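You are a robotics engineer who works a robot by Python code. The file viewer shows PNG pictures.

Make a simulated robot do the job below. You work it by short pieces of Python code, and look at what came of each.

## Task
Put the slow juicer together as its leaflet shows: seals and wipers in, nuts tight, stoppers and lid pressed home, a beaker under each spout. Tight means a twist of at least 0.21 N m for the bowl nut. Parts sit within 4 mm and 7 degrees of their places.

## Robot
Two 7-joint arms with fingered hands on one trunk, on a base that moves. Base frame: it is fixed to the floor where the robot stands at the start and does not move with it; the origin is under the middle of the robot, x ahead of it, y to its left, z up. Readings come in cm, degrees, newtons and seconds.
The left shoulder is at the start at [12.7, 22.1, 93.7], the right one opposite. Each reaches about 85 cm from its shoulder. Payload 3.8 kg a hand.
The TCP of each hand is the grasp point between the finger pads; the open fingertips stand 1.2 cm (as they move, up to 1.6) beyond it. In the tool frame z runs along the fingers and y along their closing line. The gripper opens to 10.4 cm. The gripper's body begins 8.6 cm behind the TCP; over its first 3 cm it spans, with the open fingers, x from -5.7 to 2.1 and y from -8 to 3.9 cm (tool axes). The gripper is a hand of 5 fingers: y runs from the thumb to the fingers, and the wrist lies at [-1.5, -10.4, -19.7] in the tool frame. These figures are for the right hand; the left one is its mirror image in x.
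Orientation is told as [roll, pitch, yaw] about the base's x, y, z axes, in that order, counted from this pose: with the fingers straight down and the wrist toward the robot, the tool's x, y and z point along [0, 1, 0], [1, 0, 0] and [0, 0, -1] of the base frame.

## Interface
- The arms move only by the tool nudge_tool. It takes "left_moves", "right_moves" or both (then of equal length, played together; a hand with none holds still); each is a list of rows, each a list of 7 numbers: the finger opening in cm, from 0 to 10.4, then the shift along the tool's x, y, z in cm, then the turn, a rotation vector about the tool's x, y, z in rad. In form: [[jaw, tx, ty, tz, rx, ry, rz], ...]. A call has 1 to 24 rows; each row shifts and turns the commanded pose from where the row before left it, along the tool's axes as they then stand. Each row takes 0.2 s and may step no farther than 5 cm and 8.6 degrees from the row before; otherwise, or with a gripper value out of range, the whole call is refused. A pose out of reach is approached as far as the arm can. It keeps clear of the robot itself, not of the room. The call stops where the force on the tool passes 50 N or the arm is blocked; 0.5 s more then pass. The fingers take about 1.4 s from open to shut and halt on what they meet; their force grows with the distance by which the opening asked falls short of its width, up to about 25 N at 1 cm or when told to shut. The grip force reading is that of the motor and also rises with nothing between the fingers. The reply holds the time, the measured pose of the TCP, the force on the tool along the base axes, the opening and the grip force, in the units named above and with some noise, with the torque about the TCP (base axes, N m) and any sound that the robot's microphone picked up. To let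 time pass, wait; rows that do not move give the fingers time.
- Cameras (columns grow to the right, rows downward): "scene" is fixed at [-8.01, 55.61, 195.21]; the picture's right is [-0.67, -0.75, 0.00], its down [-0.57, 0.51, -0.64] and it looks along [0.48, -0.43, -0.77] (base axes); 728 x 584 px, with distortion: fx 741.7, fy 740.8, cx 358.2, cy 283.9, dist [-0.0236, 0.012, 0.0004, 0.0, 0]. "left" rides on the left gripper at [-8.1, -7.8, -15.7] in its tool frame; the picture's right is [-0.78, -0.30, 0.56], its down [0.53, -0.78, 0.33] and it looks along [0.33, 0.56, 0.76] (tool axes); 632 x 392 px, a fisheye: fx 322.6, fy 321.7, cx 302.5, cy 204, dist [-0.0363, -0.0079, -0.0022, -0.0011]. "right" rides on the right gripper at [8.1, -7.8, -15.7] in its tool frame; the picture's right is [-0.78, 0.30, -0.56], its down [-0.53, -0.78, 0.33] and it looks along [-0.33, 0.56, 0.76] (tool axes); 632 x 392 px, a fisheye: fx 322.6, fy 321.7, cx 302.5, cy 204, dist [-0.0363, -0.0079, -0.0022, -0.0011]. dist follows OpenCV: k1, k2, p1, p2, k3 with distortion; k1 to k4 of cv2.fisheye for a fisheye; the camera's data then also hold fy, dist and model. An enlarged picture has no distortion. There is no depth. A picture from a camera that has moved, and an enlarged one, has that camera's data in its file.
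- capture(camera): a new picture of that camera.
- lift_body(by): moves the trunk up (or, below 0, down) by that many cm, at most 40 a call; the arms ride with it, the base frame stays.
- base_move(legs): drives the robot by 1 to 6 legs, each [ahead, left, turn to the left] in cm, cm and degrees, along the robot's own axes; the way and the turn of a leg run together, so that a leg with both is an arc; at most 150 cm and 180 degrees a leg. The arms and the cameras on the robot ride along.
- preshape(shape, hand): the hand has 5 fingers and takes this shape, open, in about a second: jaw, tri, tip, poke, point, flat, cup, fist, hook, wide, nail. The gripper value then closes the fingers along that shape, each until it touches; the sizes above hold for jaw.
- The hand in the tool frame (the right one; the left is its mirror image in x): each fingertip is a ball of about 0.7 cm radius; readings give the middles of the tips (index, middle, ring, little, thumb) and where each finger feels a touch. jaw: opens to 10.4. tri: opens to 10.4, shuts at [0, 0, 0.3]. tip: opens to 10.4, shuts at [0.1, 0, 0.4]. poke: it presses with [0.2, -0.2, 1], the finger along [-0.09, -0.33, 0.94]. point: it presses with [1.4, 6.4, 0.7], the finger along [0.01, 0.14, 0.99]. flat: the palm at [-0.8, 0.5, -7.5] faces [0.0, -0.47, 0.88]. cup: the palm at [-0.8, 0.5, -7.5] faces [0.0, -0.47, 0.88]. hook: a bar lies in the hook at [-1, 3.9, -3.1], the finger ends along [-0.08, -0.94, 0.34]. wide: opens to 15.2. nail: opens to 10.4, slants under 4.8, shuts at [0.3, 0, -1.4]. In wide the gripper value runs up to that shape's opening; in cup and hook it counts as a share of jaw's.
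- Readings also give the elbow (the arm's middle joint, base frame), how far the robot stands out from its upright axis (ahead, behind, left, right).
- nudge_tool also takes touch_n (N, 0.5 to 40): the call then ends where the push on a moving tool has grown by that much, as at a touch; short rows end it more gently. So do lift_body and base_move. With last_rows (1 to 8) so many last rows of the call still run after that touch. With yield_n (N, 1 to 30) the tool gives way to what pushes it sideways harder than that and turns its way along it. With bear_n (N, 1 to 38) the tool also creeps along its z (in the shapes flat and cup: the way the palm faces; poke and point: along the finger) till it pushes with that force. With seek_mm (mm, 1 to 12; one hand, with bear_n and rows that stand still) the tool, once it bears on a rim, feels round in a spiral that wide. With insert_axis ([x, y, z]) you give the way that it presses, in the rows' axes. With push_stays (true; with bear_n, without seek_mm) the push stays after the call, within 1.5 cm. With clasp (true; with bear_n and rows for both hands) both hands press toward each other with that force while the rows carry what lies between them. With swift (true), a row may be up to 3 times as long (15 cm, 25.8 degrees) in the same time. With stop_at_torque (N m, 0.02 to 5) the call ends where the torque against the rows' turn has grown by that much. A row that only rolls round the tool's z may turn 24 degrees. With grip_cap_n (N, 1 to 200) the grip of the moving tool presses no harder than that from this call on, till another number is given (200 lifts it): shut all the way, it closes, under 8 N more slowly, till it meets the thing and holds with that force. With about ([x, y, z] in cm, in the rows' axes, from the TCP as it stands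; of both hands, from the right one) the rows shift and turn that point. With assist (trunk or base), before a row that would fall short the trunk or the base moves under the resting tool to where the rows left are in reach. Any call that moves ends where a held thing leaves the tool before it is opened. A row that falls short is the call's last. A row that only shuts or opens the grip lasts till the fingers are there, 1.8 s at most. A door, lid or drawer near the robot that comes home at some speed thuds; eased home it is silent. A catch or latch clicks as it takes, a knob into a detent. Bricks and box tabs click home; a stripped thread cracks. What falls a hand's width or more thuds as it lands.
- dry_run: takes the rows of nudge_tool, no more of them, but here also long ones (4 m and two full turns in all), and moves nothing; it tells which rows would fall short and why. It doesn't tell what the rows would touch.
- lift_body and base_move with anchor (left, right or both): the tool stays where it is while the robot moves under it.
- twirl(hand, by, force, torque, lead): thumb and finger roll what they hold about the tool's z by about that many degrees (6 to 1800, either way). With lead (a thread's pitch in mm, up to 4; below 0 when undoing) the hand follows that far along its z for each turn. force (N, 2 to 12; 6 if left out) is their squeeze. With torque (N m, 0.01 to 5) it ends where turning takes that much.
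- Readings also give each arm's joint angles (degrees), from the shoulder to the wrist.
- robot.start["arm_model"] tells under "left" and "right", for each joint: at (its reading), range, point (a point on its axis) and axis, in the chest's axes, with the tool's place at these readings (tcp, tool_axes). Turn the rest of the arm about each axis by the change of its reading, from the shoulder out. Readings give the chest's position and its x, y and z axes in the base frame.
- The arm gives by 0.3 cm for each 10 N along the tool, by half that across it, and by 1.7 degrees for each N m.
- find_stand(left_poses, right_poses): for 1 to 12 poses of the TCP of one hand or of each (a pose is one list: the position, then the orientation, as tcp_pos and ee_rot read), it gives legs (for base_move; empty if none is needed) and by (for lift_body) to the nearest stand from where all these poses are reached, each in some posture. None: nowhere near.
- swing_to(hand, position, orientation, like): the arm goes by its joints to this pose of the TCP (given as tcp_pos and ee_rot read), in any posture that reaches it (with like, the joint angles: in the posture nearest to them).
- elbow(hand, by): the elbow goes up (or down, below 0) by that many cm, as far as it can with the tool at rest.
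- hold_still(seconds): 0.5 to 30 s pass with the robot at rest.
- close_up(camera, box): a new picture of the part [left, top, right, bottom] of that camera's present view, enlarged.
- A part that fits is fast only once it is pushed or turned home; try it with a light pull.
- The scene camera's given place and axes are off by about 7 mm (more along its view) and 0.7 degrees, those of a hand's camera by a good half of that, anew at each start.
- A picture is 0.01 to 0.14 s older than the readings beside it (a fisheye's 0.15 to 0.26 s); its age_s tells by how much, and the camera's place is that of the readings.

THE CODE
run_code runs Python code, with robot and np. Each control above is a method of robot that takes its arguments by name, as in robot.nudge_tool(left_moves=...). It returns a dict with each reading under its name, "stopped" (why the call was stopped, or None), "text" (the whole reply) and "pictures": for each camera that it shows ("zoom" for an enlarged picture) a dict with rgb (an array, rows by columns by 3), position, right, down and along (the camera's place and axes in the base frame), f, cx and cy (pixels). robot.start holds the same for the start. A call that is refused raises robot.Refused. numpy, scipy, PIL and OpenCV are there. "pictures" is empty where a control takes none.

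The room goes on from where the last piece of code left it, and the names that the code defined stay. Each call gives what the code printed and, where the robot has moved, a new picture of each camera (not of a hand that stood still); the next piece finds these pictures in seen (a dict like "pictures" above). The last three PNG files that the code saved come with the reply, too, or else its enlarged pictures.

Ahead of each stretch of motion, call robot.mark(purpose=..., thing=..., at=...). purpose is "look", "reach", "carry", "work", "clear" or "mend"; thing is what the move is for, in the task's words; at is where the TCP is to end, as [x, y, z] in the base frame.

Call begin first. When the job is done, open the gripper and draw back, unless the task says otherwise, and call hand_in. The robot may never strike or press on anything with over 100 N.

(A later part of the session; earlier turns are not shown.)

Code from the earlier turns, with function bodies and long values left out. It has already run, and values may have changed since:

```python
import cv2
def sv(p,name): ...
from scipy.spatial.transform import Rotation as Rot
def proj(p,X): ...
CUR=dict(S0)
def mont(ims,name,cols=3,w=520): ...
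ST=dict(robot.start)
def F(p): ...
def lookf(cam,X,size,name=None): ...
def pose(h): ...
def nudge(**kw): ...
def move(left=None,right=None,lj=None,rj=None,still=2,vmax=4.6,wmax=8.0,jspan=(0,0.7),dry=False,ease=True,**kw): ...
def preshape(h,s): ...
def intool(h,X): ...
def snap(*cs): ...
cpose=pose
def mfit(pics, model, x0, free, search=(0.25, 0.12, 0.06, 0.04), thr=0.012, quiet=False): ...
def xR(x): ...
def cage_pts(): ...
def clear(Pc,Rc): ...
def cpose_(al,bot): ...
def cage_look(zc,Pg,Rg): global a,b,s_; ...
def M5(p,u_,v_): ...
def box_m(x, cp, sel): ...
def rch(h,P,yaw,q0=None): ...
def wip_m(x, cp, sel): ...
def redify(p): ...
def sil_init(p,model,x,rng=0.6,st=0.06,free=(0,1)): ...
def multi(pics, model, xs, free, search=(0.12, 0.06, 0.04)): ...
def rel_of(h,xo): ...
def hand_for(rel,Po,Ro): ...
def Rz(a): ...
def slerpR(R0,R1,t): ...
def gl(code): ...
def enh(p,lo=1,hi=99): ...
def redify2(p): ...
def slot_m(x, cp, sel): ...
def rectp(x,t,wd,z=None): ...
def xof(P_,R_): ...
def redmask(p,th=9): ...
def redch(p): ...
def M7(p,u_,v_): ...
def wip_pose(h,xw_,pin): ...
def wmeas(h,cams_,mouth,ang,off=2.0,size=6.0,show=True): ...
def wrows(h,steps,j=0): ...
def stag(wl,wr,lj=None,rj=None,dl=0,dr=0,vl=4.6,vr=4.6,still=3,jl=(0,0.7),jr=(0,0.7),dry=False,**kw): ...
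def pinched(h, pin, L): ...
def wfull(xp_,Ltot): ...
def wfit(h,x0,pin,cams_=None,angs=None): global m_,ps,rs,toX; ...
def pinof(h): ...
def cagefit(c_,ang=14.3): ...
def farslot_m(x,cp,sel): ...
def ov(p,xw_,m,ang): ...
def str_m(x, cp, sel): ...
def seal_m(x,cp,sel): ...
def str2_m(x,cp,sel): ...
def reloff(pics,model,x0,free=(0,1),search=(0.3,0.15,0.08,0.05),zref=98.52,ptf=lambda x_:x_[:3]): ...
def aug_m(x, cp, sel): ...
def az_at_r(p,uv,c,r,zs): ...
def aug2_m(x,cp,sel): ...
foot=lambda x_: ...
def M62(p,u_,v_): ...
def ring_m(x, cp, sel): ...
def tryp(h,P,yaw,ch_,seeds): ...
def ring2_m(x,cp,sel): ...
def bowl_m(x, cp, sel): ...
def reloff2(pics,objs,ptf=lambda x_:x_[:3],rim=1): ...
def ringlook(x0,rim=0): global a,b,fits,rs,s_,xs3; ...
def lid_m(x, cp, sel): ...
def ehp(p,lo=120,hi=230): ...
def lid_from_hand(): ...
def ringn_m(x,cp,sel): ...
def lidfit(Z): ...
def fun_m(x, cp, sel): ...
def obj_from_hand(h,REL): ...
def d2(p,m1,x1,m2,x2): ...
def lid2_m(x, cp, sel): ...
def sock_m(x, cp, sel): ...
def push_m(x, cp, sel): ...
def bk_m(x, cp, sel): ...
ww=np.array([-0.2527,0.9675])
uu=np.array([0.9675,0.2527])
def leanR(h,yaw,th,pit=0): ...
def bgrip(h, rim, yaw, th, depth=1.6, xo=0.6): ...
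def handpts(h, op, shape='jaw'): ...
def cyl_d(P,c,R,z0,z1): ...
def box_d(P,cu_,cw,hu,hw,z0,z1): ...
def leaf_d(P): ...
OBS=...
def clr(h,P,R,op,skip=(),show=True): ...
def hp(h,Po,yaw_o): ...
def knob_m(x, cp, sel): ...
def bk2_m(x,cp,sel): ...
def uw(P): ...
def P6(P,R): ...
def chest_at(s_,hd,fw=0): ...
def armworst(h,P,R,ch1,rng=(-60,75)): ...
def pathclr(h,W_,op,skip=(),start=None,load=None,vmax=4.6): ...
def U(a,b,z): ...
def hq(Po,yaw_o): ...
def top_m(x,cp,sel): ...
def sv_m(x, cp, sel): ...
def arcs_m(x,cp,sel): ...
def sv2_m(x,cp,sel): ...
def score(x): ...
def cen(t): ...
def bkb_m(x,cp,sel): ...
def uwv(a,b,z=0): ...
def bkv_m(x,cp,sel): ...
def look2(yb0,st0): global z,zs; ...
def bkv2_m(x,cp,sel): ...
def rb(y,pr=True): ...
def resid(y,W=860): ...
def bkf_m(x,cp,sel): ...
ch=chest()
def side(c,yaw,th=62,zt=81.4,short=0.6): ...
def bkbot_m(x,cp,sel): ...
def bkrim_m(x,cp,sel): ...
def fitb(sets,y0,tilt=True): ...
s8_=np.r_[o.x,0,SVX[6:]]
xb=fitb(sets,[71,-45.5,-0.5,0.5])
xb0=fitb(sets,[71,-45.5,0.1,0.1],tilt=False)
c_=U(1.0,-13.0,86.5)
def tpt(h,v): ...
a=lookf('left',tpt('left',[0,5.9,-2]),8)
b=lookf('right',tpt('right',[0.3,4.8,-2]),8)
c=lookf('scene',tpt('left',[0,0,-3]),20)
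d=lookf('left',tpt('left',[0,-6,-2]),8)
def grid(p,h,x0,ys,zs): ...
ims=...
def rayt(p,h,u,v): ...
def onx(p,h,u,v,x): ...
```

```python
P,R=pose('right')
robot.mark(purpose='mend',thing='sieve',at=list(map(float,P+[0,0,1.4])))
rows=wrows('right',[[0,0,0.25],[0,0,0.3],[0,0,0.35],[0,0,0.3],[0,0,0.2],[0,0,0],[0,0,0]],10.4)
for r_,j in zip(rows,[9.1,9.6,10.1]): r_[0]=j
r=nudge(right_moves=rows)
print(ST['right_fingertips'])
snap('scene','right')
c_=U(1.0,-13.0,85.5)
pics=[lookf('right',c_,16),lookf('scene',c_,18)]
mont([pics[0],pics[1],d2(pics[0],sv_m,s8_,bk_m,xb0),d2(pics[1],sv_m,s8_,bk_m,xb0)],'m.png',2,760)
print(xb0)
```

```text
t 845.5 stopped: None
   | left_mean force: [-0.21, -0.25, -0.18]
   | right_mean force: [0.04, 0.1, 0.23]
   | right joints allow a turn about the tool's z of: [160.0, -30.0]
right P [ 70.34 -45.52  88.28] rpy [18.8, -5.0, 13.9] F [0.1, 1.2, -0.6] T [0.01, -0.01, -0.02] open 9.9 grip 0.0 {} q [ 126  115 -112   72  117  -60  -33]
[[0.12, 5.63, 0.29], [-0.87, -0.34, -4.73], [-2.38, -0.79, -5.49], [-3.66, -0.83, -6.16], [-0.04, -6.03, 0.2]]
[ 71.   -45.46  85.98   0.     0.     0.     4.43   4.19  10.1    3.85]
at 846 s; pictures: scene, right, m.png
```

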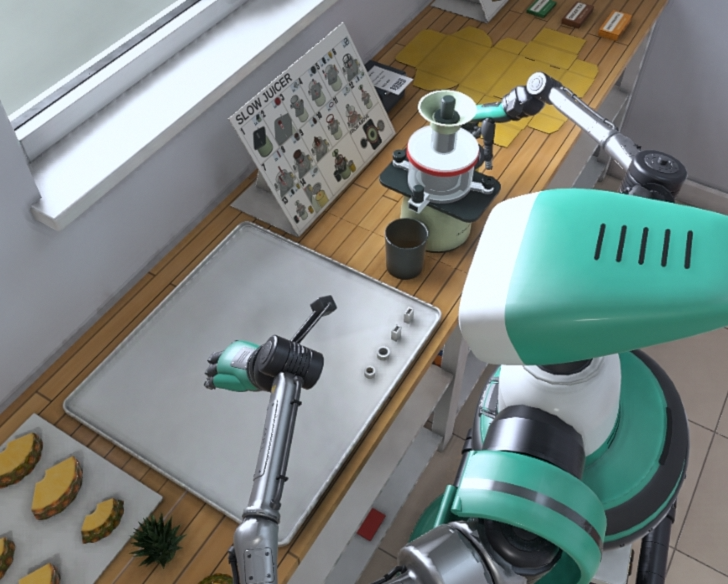

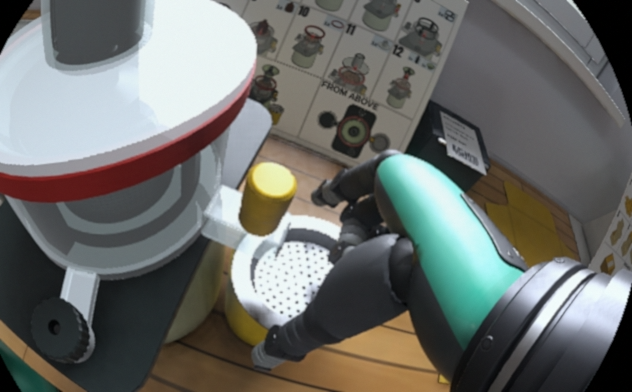

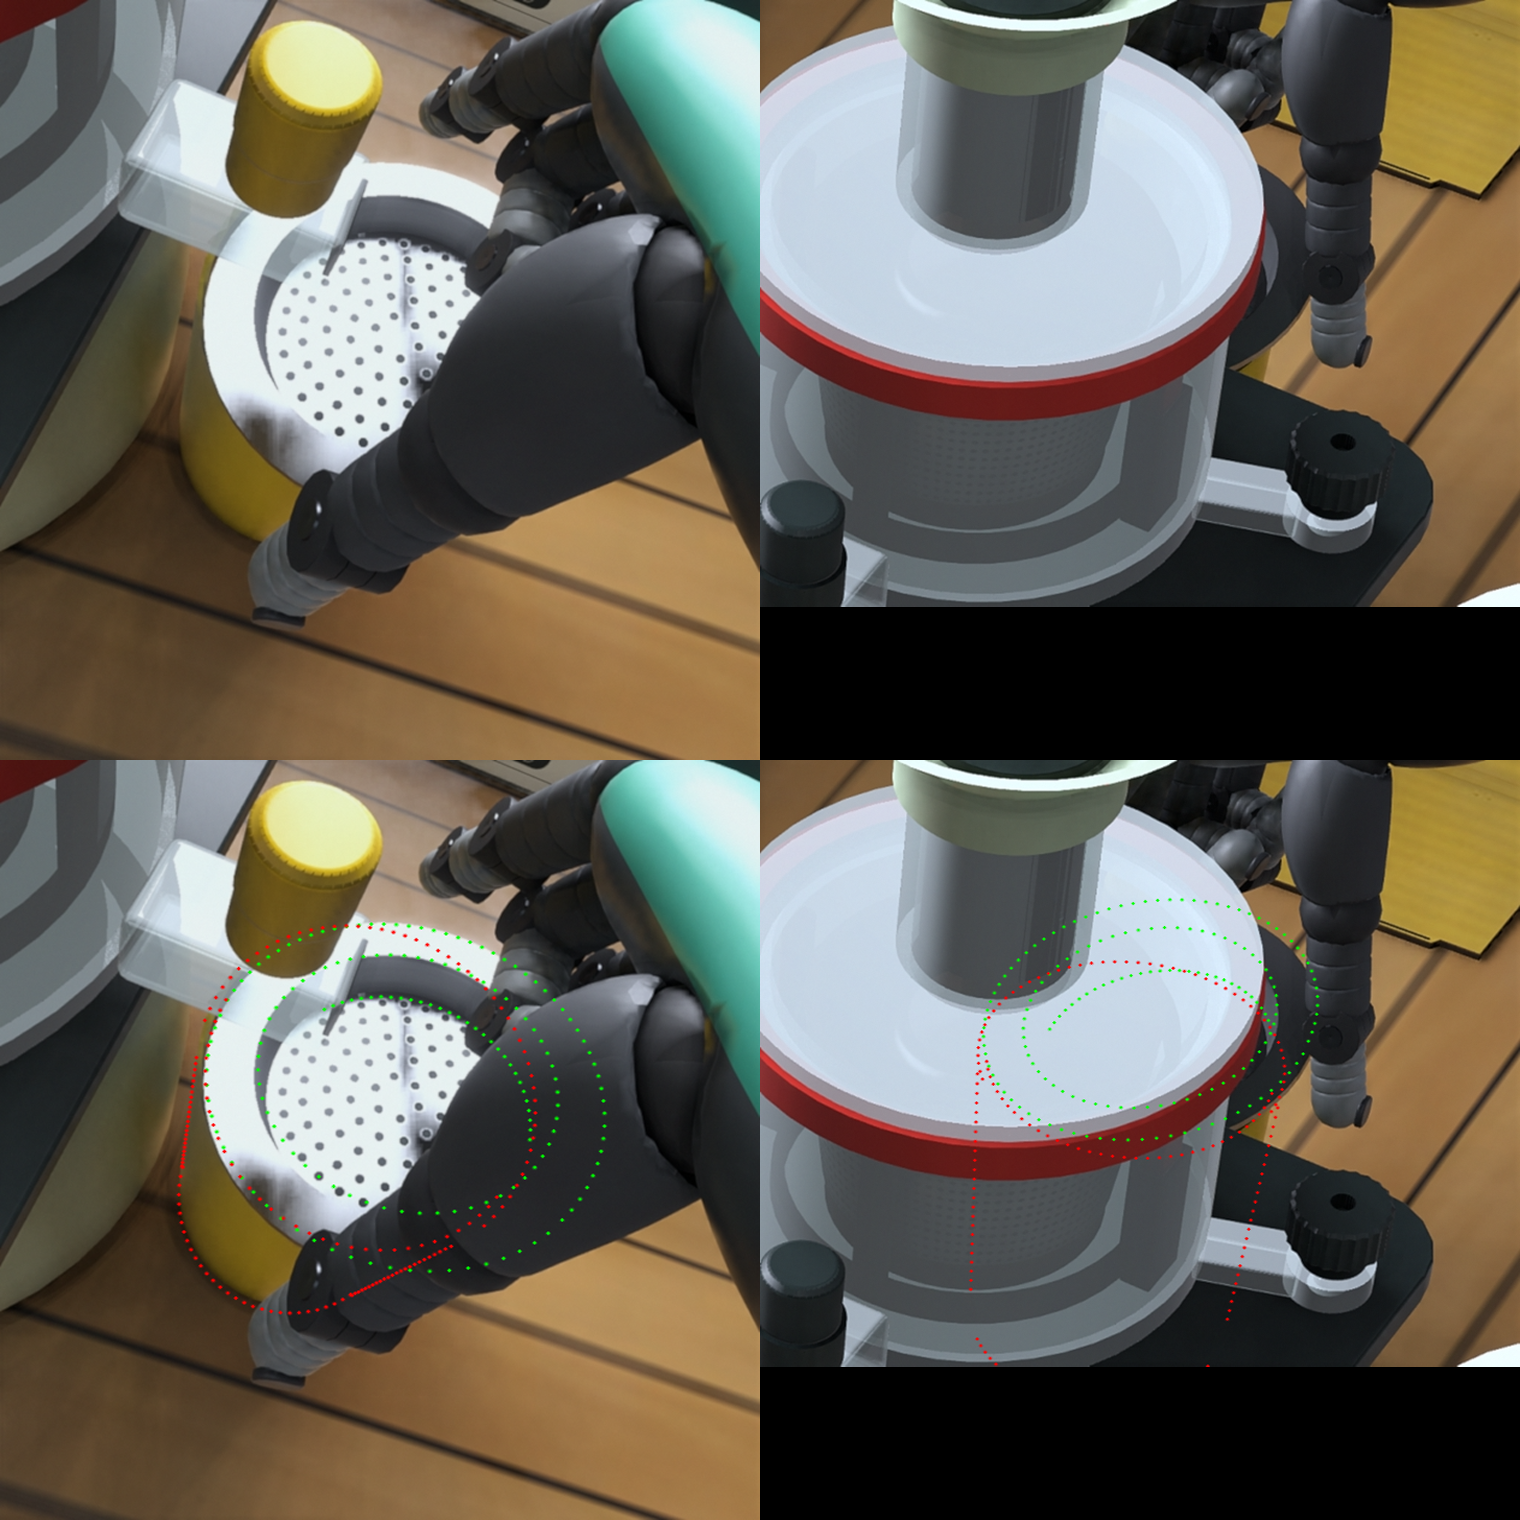

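```python
snap('scene','right')
pics=[lookf('right',U(0.8,-12.8,86.0),12.5),lookf('scene',U(-0.5,-16,86.5),9)]
s9=mfit(pics,sv_m,s8_,[0,1,2,3,4],search=(0.3,0.15,0.08,0.04))
s9b=mfit(pics[:1],sv_m,s9,[0,1,2,3,4],search=(0.15,0.08,0.04))
def nrm(x): 
    n=Rot.from_euler('xyz',[x[3],x[4],0],degrees=True).as_matrix()[:,2]; return n
for s in (s9,s9b):
    n=nrm(s); print(uw(s),s[2].round(2),'n uw',np.round([n[:2]@uu,n[:2]@ww],3),'tilt',np.degrees(np.arccos(n[2])).round(1))
mont([pics[0],pics[1],d2(pics[0],sv_m,s9,bk_m,xb0),d2(pics[1],sv_m,s9,bk_m,xb0)],'m.png',2,760)
```

```text
fit [ 70.99 -46.09  87.05 -10.54   3.34   0.     4.81   3.65   1.48   3.4 ] inl 0.74 129
  fit [ 71.06 -46.07  86.86 -10.51   1.86   0.     4.81   3.65   1.48   3.4 ] inl 0.89 82
[  0.95 -13.13] 87.05 n uw [0.1  0.16] tilt 11.1
[  1.02 -13.13] 86.86 n uw [0.08 0.17] tilt 10.7
at 849 s; pictures: m.png
```

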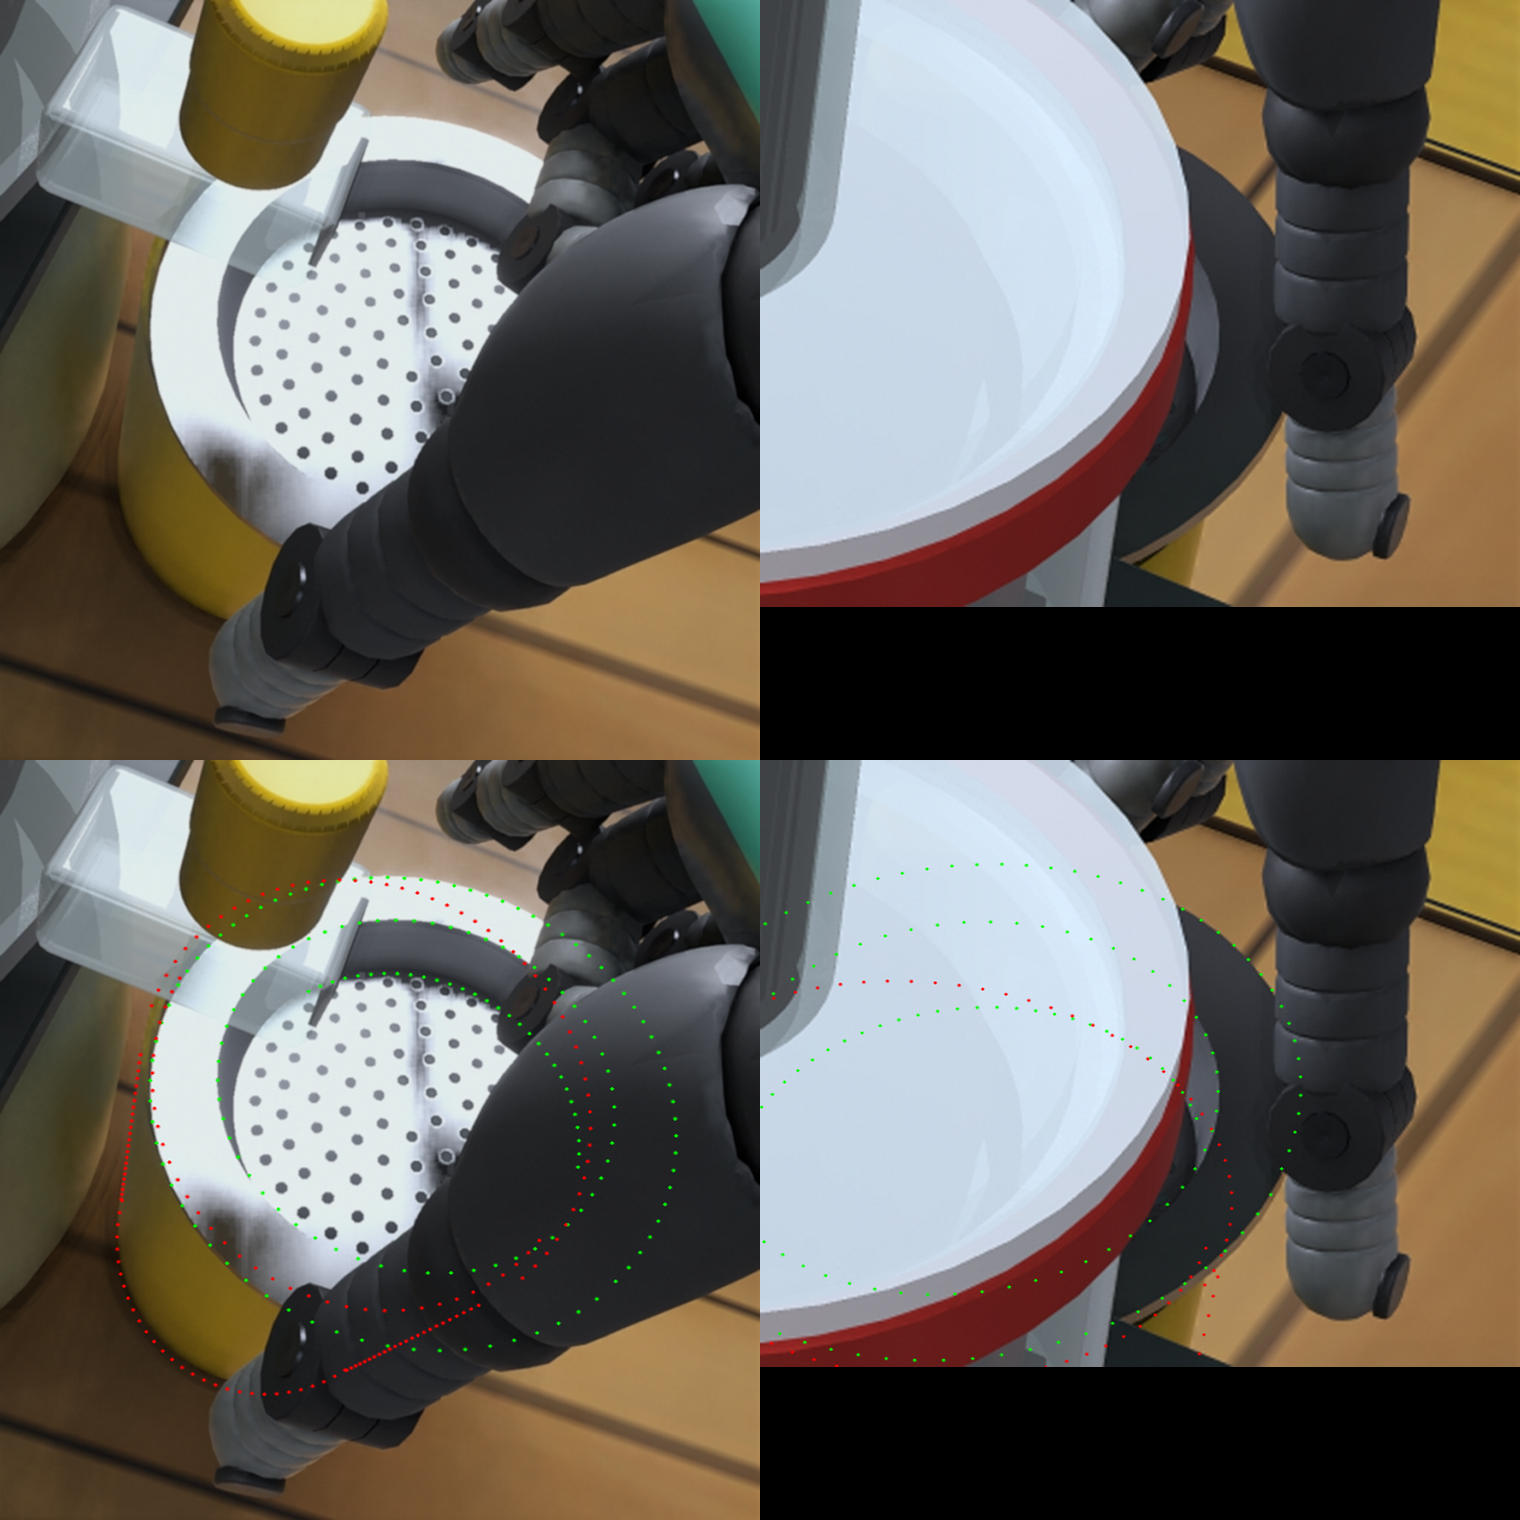

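```python
Cs=np.array([71.02,-46.08,86.95]); nS=uwv(0.09,0.165,0.982); nS/=np.linalg.norm(nS)
def parR(yaw,lean):
    best=None
    for pit in np.arange(-12,12.01,0.1):
        R=leanR('right',yaw,lean,pit); e=abs(R[:,1]@nS)
        if best is None or e<best[0]: best=(e,pit,R)
    return best[1],best[2]
off=np.array([-0.25,0.0,-1.3])
for yaw,lean in ((14,13),(14,16),(14,19),(8,16),(20,13)):
    pit,Rg=parR(yaw,lean); Pg=Cs-Rg@off
    print(yaw,lean,'pit',round(pit,1),np.round(Pg,2),'rel tilt',np.degrees(np.arccos(-Rg[:,2]@nS)).round(1),armworst('right',Pg,Rg,ch))
    clr('right',Pg,Rg,11.8,skip=('sieve','yb')); clr('right',Pg-Rg[:,2]*4.6,Rg,15.2,skip=('sieve','yb'))
P,R=pose('right'); clr('right',P,R,10.4,skip=('sieve','yb'))
sv(CUR['right']['rgb'],'m.png')
```

```text
14 13 pit 5.1 [ 70.79 -45.59  85.74] rel tilt 22.6 (np.float64(54.2373024788905), np.float64(8.418003433168217))
   clear {'spouts': 1.9, 'funnel': 2.2, 'stopY': 2.7, 'bowl': 2.7}
   clear {'funnel': 2.7, 'stopY': 4.4, 'spouts': 4.6, 'plate': 5.3}
14 16 pit 5.1 [ 70.77 -45.52  85.77] rel tilt 25.6 (np.float64(55.02146681507988), np.float64(8.823661808315098))
   clear {'spouts': 2.2, 'funnel': 2.8, 'stopY': 3.0, 'bowl': 3.3}
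   clear {'funnel': 3.7, 'spouts': 4.8, 'stopY': 4.8, 'plate': 5.5}
14 19 pit 5.1 [ 70.76 -45.46  85.81] rel tilt 28.6 (np.float64(55.80106215758829), np.float64(9.229100267683695))
   clear {'spouts': 2.4, 'stopY': 3.4, 'funnel': 3.5, 'bowl': 3.9}
   clear {'funnel': 4.7, 'spouts': 5.0, 'stopY': 5.2, 'plate': 5.6}
8 16 pit 4.1 [ 70.85 -45.5   85.77] rel tilt 26.0 (np.float64(53.723284754422), np.float64(8.874210653244706))
   clear {'spouts': 1.9, 'funnel': 2.2, 'bowl': 2.8, 'stopY': 2.8}
   clear {'funnel': 3.1, 'spouts': 4.6, 'stopY': 4.6, 'plate': 5.0}
20 13 pit 6.1 [ 70.72 -45.62  85.75] rel tilt 22.0 (np.float64(55.43720202160004), np.float64(8.349528603044352))
   clear {'spouts': 2.1, 'stopY': 2.7, 'funnel': 2.8, 'bowl': 3.2}
   clear {'funnel': 3.3, 'plate': 4.4, 'stopY': 4.7, 'spouts': 4.8}
   clear {'spouts': 3.3, 'stopY': 3.7, 'plate': 4.1, 'base': 5.1}
at 849 s; pictures: m.png
```

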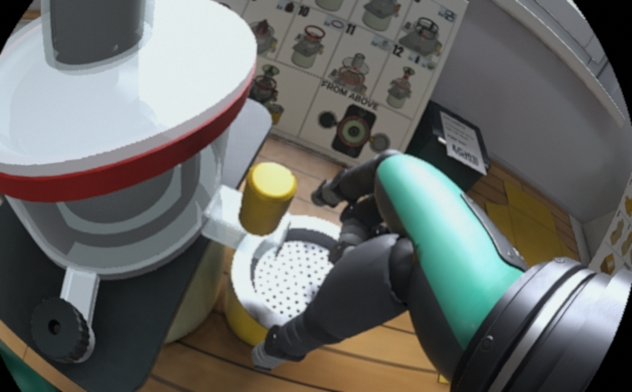

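```python
pit,Rg=parR(17,12); Pg=Cs-Rg@off; Pa=Pg-Rg[:,2]*4.0
print(pit,np.round(Pg,2),np.round(Pa,2))
pathclr('right',[(Pa,Rg)],10.4,skip=('yb',),vmax=1.0)
r=move(right=[(Pa,Rg),(Pg,Rg)],dry=True)
if 'short' not in r['text'] or 'no row' in r['text'].lower():
    robot.mark(purpose='mend',thing='sieve',at=list(map(float,Pg)))
    move(right=[(Pa,Rg)],vmax=0.8,wmax=3.5,still=0)
    preshape('right','wide')
    Pm=Pg-Rg[:,2]*2.6
    move(right=[(Pm,Rg)],rj=11.8,vmax=0.6,still=2,touch_n=2.0,jspan=(0,1))
    print(ST['right_fingertips'])
    snap('scene','right')
    pics=[lookf('right',U(0.8,-12.8,86.0),16),lookf('scene',U(-0.5,-16,86.5),12)]
    mont([pics[0],pics[1],d2(pics[0],sv_m,s9,bk_m,xb0),d2(pics[1],sv_m,s9,bk_m,xb0)],'m.png',2,760)
else: sv(CUR['right']['rgb'],'m.png')
```

```text
5.5999999999999375 [ 70.76 -45.62  85.74] [ 71.36 -46.31  89.63]
[ 71 -46  89] sieve0.8 d54 arm10.5
[ 71 -46  90] sieve1.9 d55 arm9.1
6 rows; every row is in reach
right fingertips at the last pose, as now bent (base frame): [[76.0, -43.8, 85.0], [71.3, -47.4, 90.3], [71.5, -49.1, 90.7], [71.9, -50.3, 91.2], [65.0, -47.3, 86.2]]
t 852.6 stopped: None
   | right joints allow a turn about the tool's z of: [150.0, -30.0]
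right P [ 71.4  -46.25  89.67] rpy [12.5, 5.5, 16.8] F [0.0, -1.0, -0.3] T [0.02, 0.0, -0.01] open 9.9 grip 0.1 {} q [ 120  106 -107   67  110  -68  -28]
t 853.6 stopped: None
15.12 [[0.58, 8.2, -1.4], [-1.14, 8.0, -1.25], [-2.7, 7.45, -1.21], [-4.6, 6.91, -2.96], [0.06, -8.26, -1.47]]
t 855.5 stopped: None
   | left_mean force: [-0.03, 0.07, -0.23]
   | right_mean force: [-0.02, 0.06, 0.09]
   | right joints allow a turn about the tool's z of: [150.0, -30.0]
right P [ 71.05 -46.11  88.33] rpy [12.0, 5.5, 16.8] F [-0.2, -0.5, 0.7] T [0.01, 0.02, -0.02] open 11.75 grip 0.1 {} q [ 120  106 -109   68  110  -65  -29]
[[0.6, 6.78, -0.26], [-1.08, 6.82, -0.1], [-2.75, 6.74, -0.45], [-4.25, 6.09, -2.19], [-0.02, -6.89, -0.33]]
at 856 s; pictures: scene, right, m.png
```

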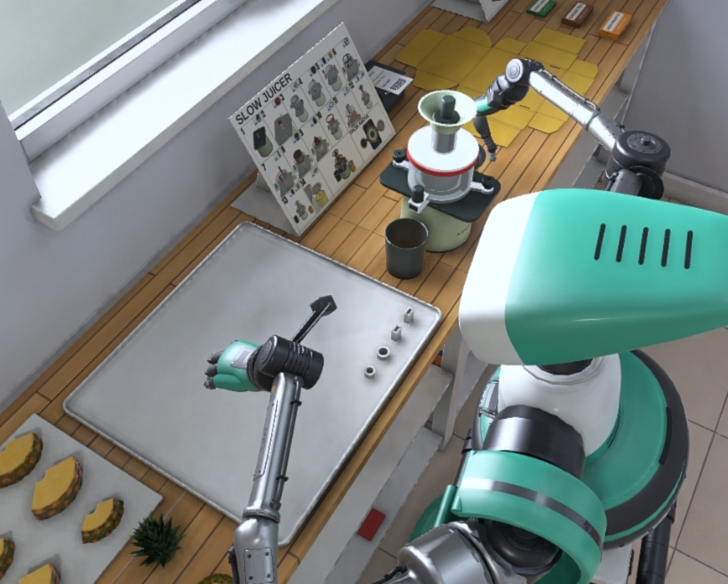

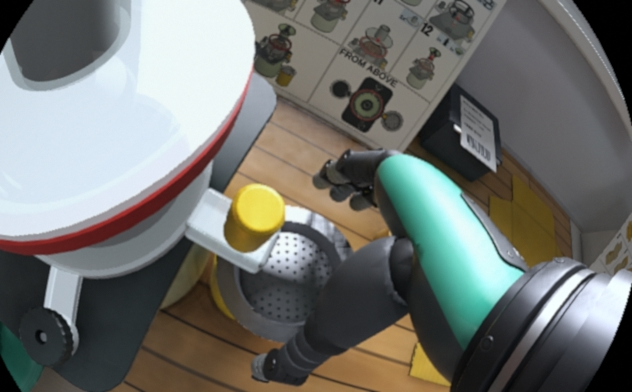

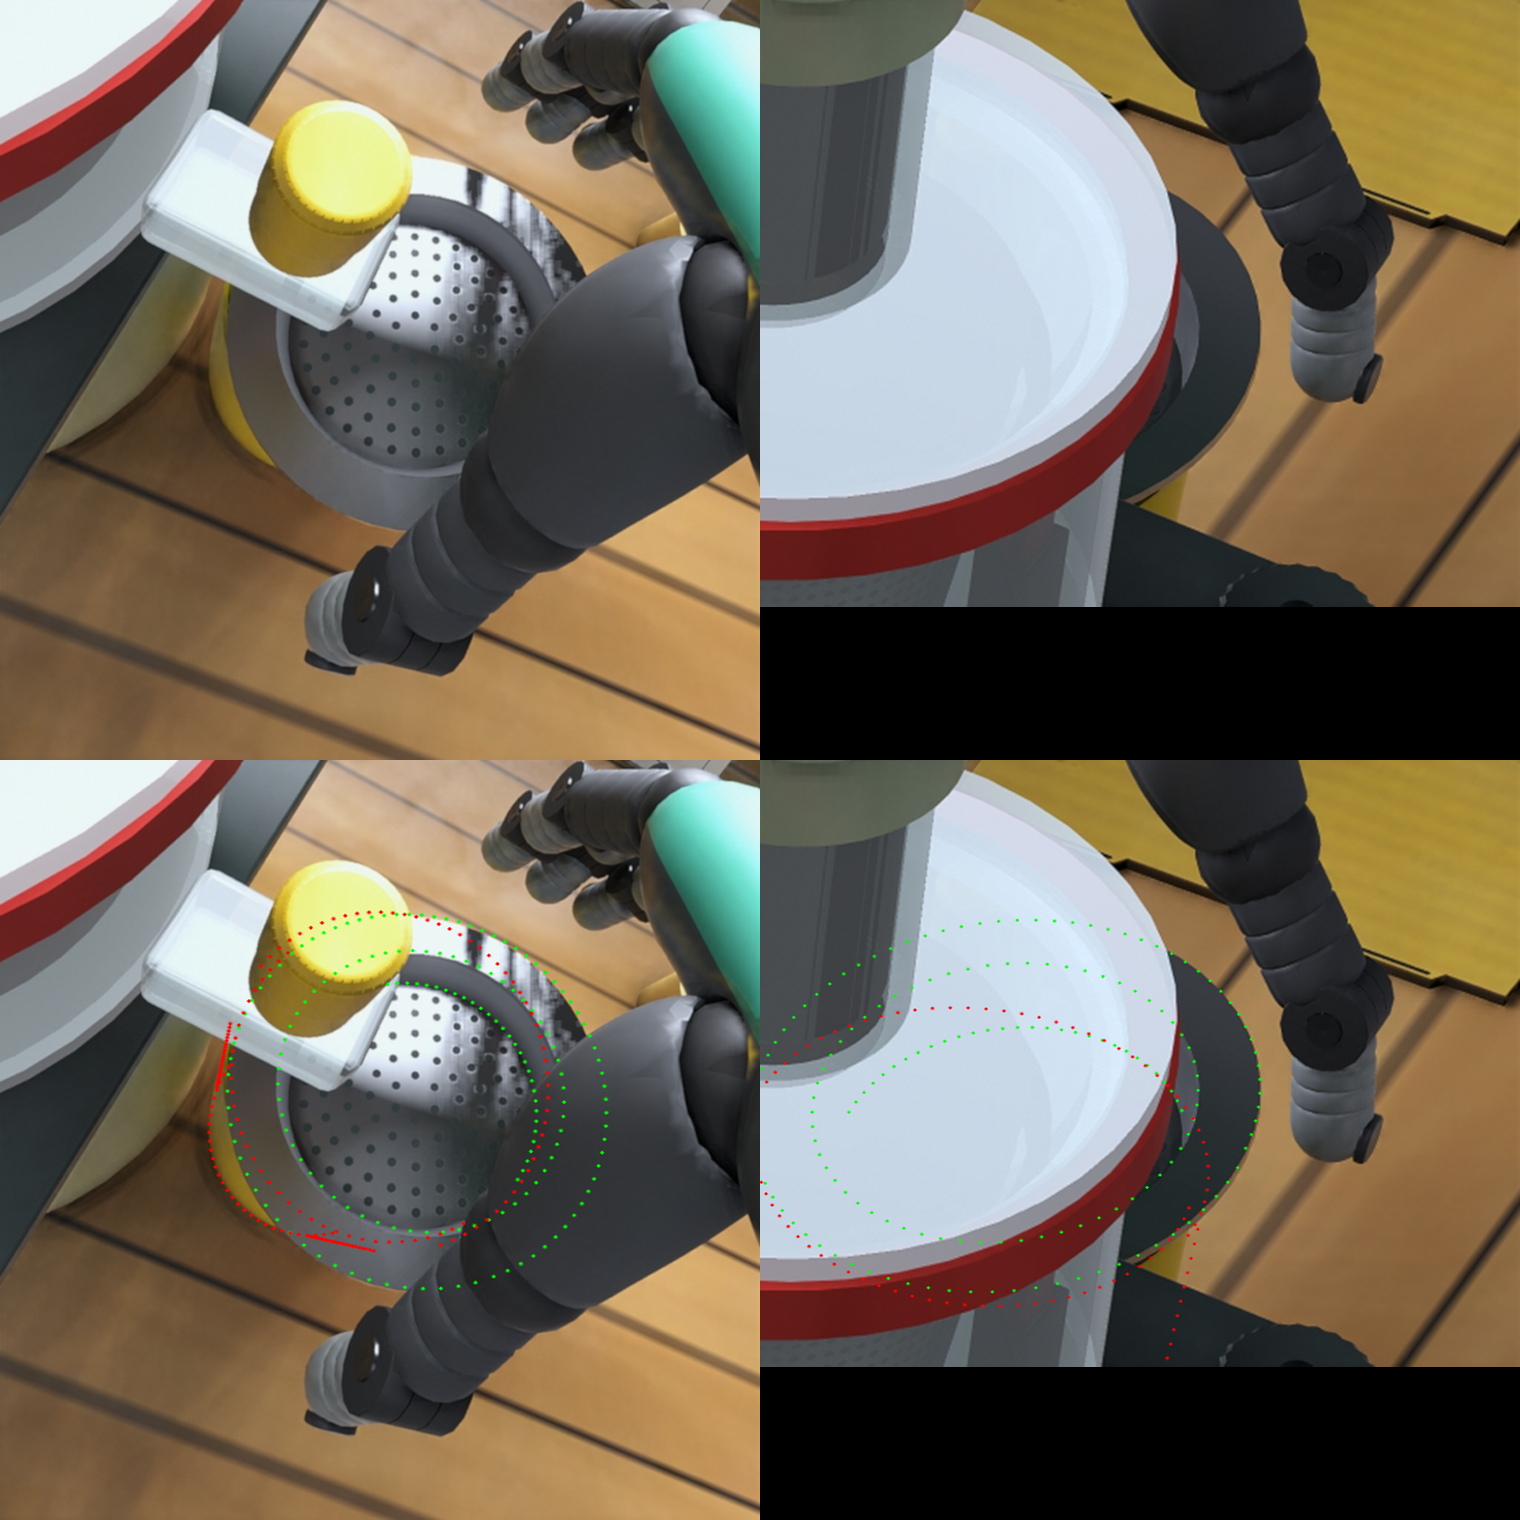

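```python
def onx2(p,h,u,v,x):
    o,d=rayt(p,h,u,v); return np.round(o+d*(x-o[0])/d[0],2)
print(pics[0]['rgb'].shape,pics[1]['rgb'].shape)
print('thumb IP',onx2(pics[0],'right',368,597,0.95),'tip',onx2(pics[0],'right',337,620,0))
print('index DIP',onx2(pics[0],'right',521,55,1.42),'PIP',onx2(pics[0],'right',571,25,1.5),'tip',onx2(pics[0],'right',505,88,0.6))
s10=mfit(pics,sv_m,s9,[0,1,2,3,4],search=(0.15,0.08,0.04)); print(uw(s10),intool('right',s10))
xb1=mfit(pics[:1],bkbot_m,xb0,[0,1],search=(0.15,0.08,0.04)); print(uw(xb1))
mont([d2(pics[0],sv_m,s10,bk_m,xb1)],'m.png',1,900)
```

```text
(632, 632, 3) (581, 728, 3)
thumb IP [ 0.95 -6.51 -2.66] tip [ 0.   -6.8   0.01]
index DIP [ 1.42  5.94 -2.22] PIP [ 1.5   5.58 -4.33] tip [ 0.6   6.48 -0.28]
  fit [ 70.93 -46.08  87.02 -11.01   4.16   0.     4.81   3.65   1.48   3.4 ] inl 0.68 142
[  0.9  -13.11] [-0.22  0.02  1.3 ]
  fit [ 71.06 -45.39  85.98   0.     0.     0.     4.43   4.19  10.1    3.85] inl 0.91 34
[  1.2  -12.46]
at 856 s; pictures: m.png
```

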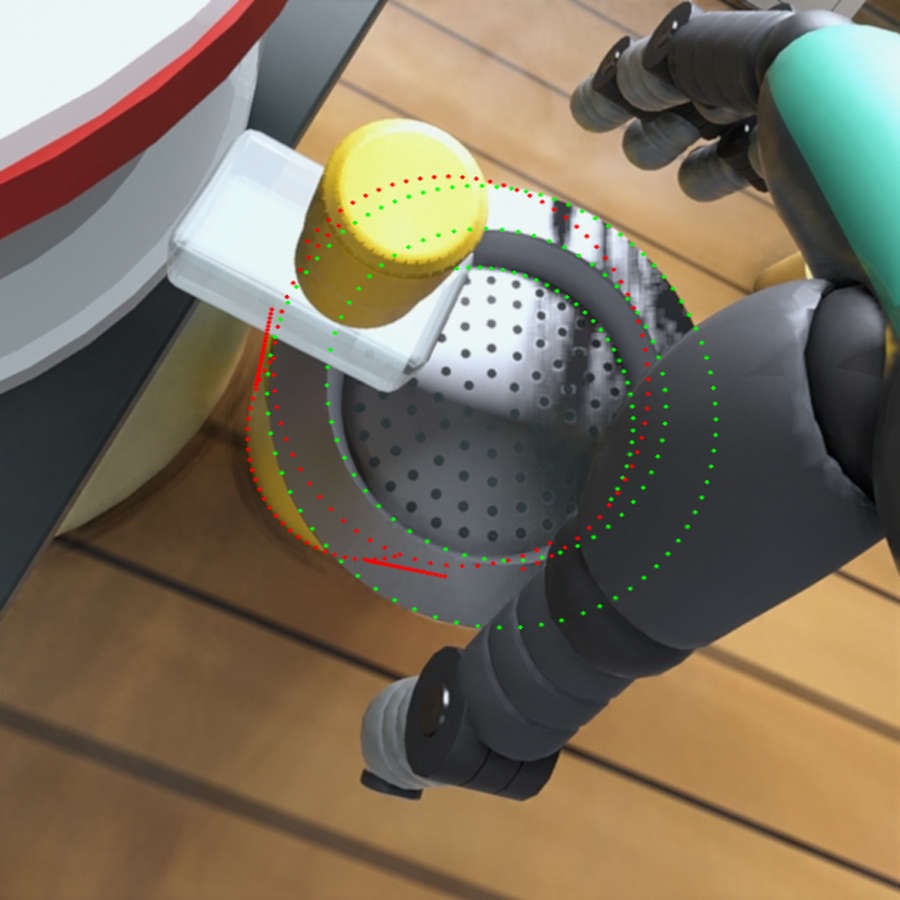

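```python
Cs=s10[:3].copy(); off=np.array([-0.25,0.0,-1.4]); Pg=Cs-Rg@off
robot.mark(purpose='mend',thing='sieve',at=list(map(float,Pg)))
r=move(right=[(Pg,Rg)],rj=11.2,vmax=0.5,still=1,touch_n=2.0,jspan=(0,1))
if not r['stopped']:
    r=nudge(right_moves=[[10.4,0,0,0,0,0,0],[9.7,0,0,0,0,0,0],[8.9,0,0,0,0,0,0],[8.9,0,0,0,0,0,0],[8.9,0,0,0,0,0,0]],grip_cap_n=5)
print(ST['right_fingertips'])
snap('scene','right')
pics=[lookf('right',U(0.8,-12.8,86.0),15),lookf('scene',U(-0.5,-16,86.5),12)]
s11=mfit(pics,sv_m,s10,[0,1,2,3,4],search=(0.2,0.1,0.05)); print(uw(s11),intool('right',s11))
mont([pics[0],pics[1],d2(pics[0],sv_m,s11,bk_m,xb1),d2(pics[1],sv_m,s11,bk_m,xb1)],'m.png',2,760)
```

```text
t 858.6 stopped: None
   | right joints allow a turn about the tool's z of: [150.0, -40.0]
right P [ 70.65 -45.62  85.74] rpy [11.9, 5.5, 17.3] F [-0.1, -0.9, -0.1] T [-0.01, 0.0, -0.02] open 10.98 grip 0.1 {} q [ 119  107 -113   69  112  -61  -30]
t 860.2 stopped: None
   | left_mean force: [-0.02, 0.07, -0.09]
   | right_mean force: [-0.2, -0.17, 0.94]
   | right_touch: [[0.58, 4.81, -1.06], -, -, -, [0.05, -4.61, -1.08]]
   | right joints allow a turn about the tool's z of: [150.0, -40.0]
right P [ 70.66 -45.6   85.86] rpy [11.9, 5.4, 17.3] F [0.1, -0.1, 1.3] T [0.0, -0.05, 0.0] open 9.59 grip 4.9 {'right_touch': [[0.58, 4.81, -1.06], None, None, None, [0.05, -4.61, -1.08]]} q [ 119  107 -113   69  112  -61  -30]
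[[0.58, 5.72, 0.25], [-1.17, 5.67, 0.55], [-2.7, 5.28, 0.0], [-4.26, 5.34, -1.66], [0.03, -5.5, 0.24]]
  fit [ 70.98 -46.04  87.07 -10.6    3.38   0.     4.81   3.65   1.48   3.4 ] inl 0.65 133
[  0.96 -13.07] [-0.25  0.06 -1.31]
at 861 s; pictures: scene, right, m.png
```

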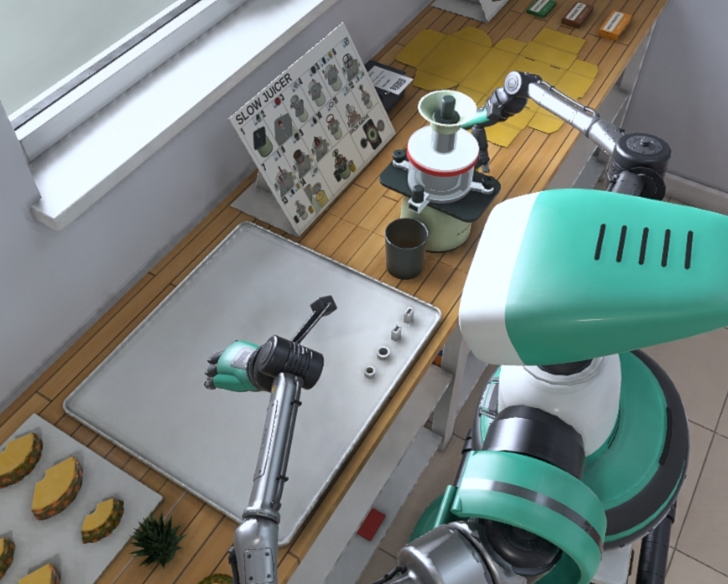

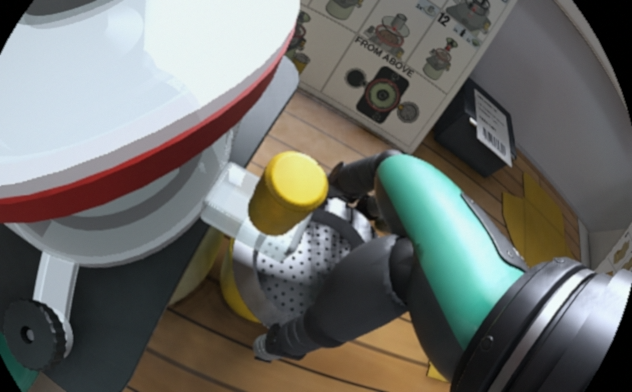

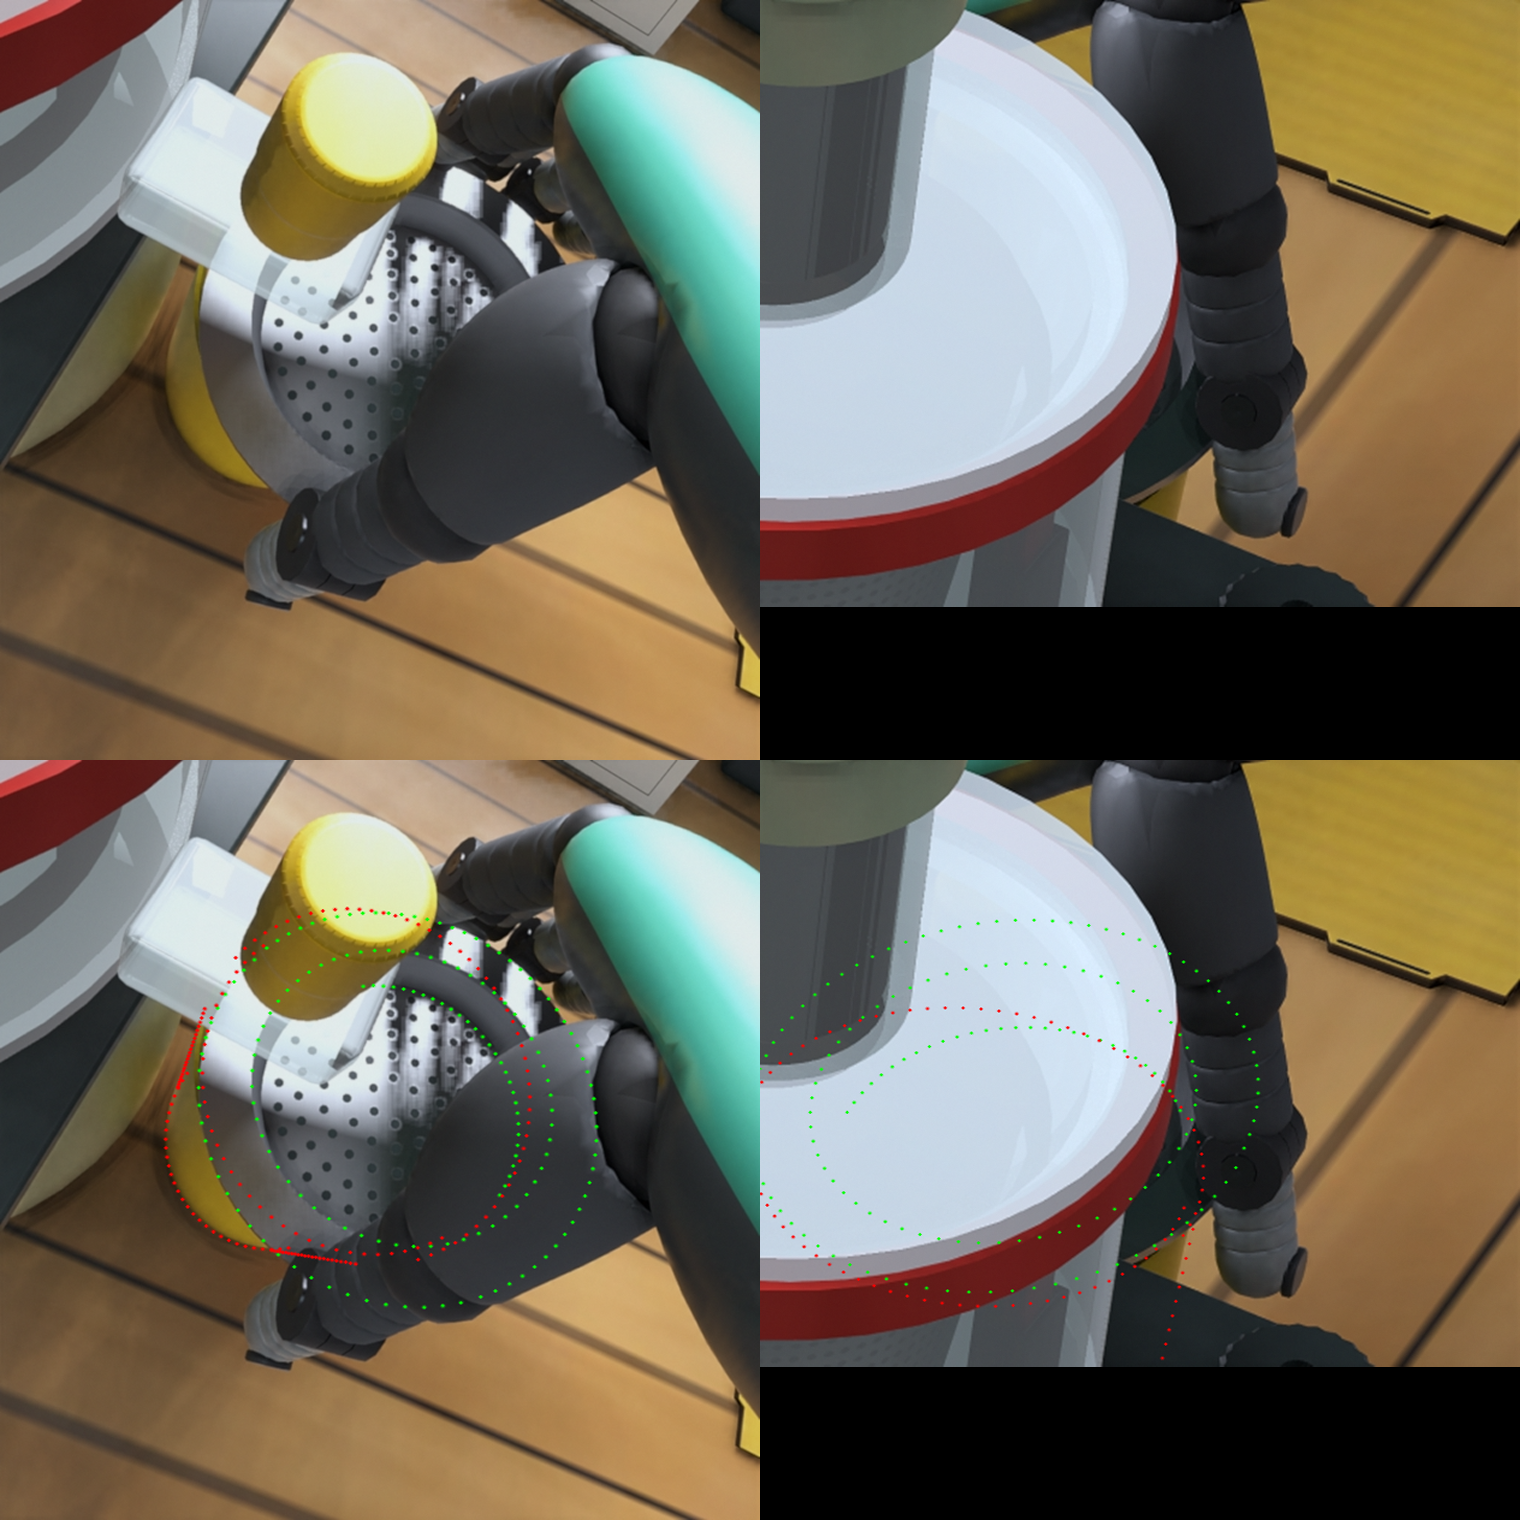

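```python
P,R=pose('right'); offS=R.T@(s11[:3]-P)
nS=Rot.from_rotvec(np.radians([s11[3],s11[4],0])).as_matrix()[:,2]
ax=np.cross(nS,[0,0,1]); Rl_=Rot.from_rotvec(ax/np.linalg.norm(ax)*np.arccos(nS[2])).as_matrix()
R2=Rl_@R
Cb=U(1.08,-12.47,0)
C1=np.r_[s11[:2],88.05]; C2=np.r_[Cb[:2],87.9]
W=[(C1-R2@offS,R2,0.3),(C2-R2@offS,R2)]
print([np.round(w[0],2) for w in W]); 
for w in W: clr('right',w[0],w[1],10,skip=('sieve','yb'))
r=move(right=W,dry=True)
if 'every row is in reach' in r['text']:
    robot.mark(purpose='mend',thing='sieve',at=list(map(float,W[-1][0])))
    r=move(right=W,vmax=0.35,wmax=2.5,still=1)
    print(ST['right_fingertips'])
    snap('right')
    pics=[lookf('right',U(0.8,-12.8,86.5),15)]
    x0=s11.copy(); x0[:3]=C2; x0[3:5]=0
    s12=mfit(pics,sv_m,x0,[0,1,2,3,4],search=(0.4,0.2,0.1,0.05)); print(uw(s12),intool('right',s12))
    mont([pics[0],d2(pics[0],sv_m,s12,bk_m,xb1)],'m.png',2,760)
else: sv(CUR['right']['rgb'],'m.png')
```

```text
[array([ 70.73, -45.38,  86.92]), array([ 70.69, -44.77,  86.77])]
   clear {'spouts': 2.9, 'stopY': 3.9, 'plate': 4.1, 'base': 4.9}
   clear {'spouts': 2.3, 'stopY': 3.3, 'plate': 3.6, 'base': 4.4}
4 rows; every row is in reach
right fingertips at the last pose, as now bent (base frame): [[75.9, -42.4, 86.6], [76.4, -43.9, 85.8], [76.6, -45.7, 85.7], [77.1, -47.6, 86.7], [65.4, -46.4, 86.3]]
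t 864.9 stopped: None
   | right_touch: [[0.33, 4.88, 0.28], [-0.94, 5.1, -0.06], -, -, [-0.01, -4.31, -0.9]]
   | right joints allow a turn about the tool's z of: [150.0, -20.0]
right P [ 70.89 -44.81  86.67] rpy [20.9, -0.5, 17.9] F [-0.1, -0.2, -0.6] T [0.07, 0.01, 0.01] open 9.74 grip 5.3 {'right_touch': [[0.33, 4.88, 0.28], [-0.94, 5.1, -0.06], None, None, [-0.01, -4.31, -0.9]]} q [ 123  108 -117   64  125  -63  -37]
[[0.56, 5.48, 0.46], [-1.06, 5.42, 0.36], [-2.79, 5.16, -0.04], [-4.24, 5.12, -1.54], [0.02, -5.2, 0.46]]
  fit [ 71.19 -45.67  87.73  -0.58   4.76   0.     4.81   3.65   1.48   3.4 ] inl 0.58 77
[  1.25 -12.77] [-0.47  0.03 -1.31]
at 865 s; pictures: scene, right, m.png
```

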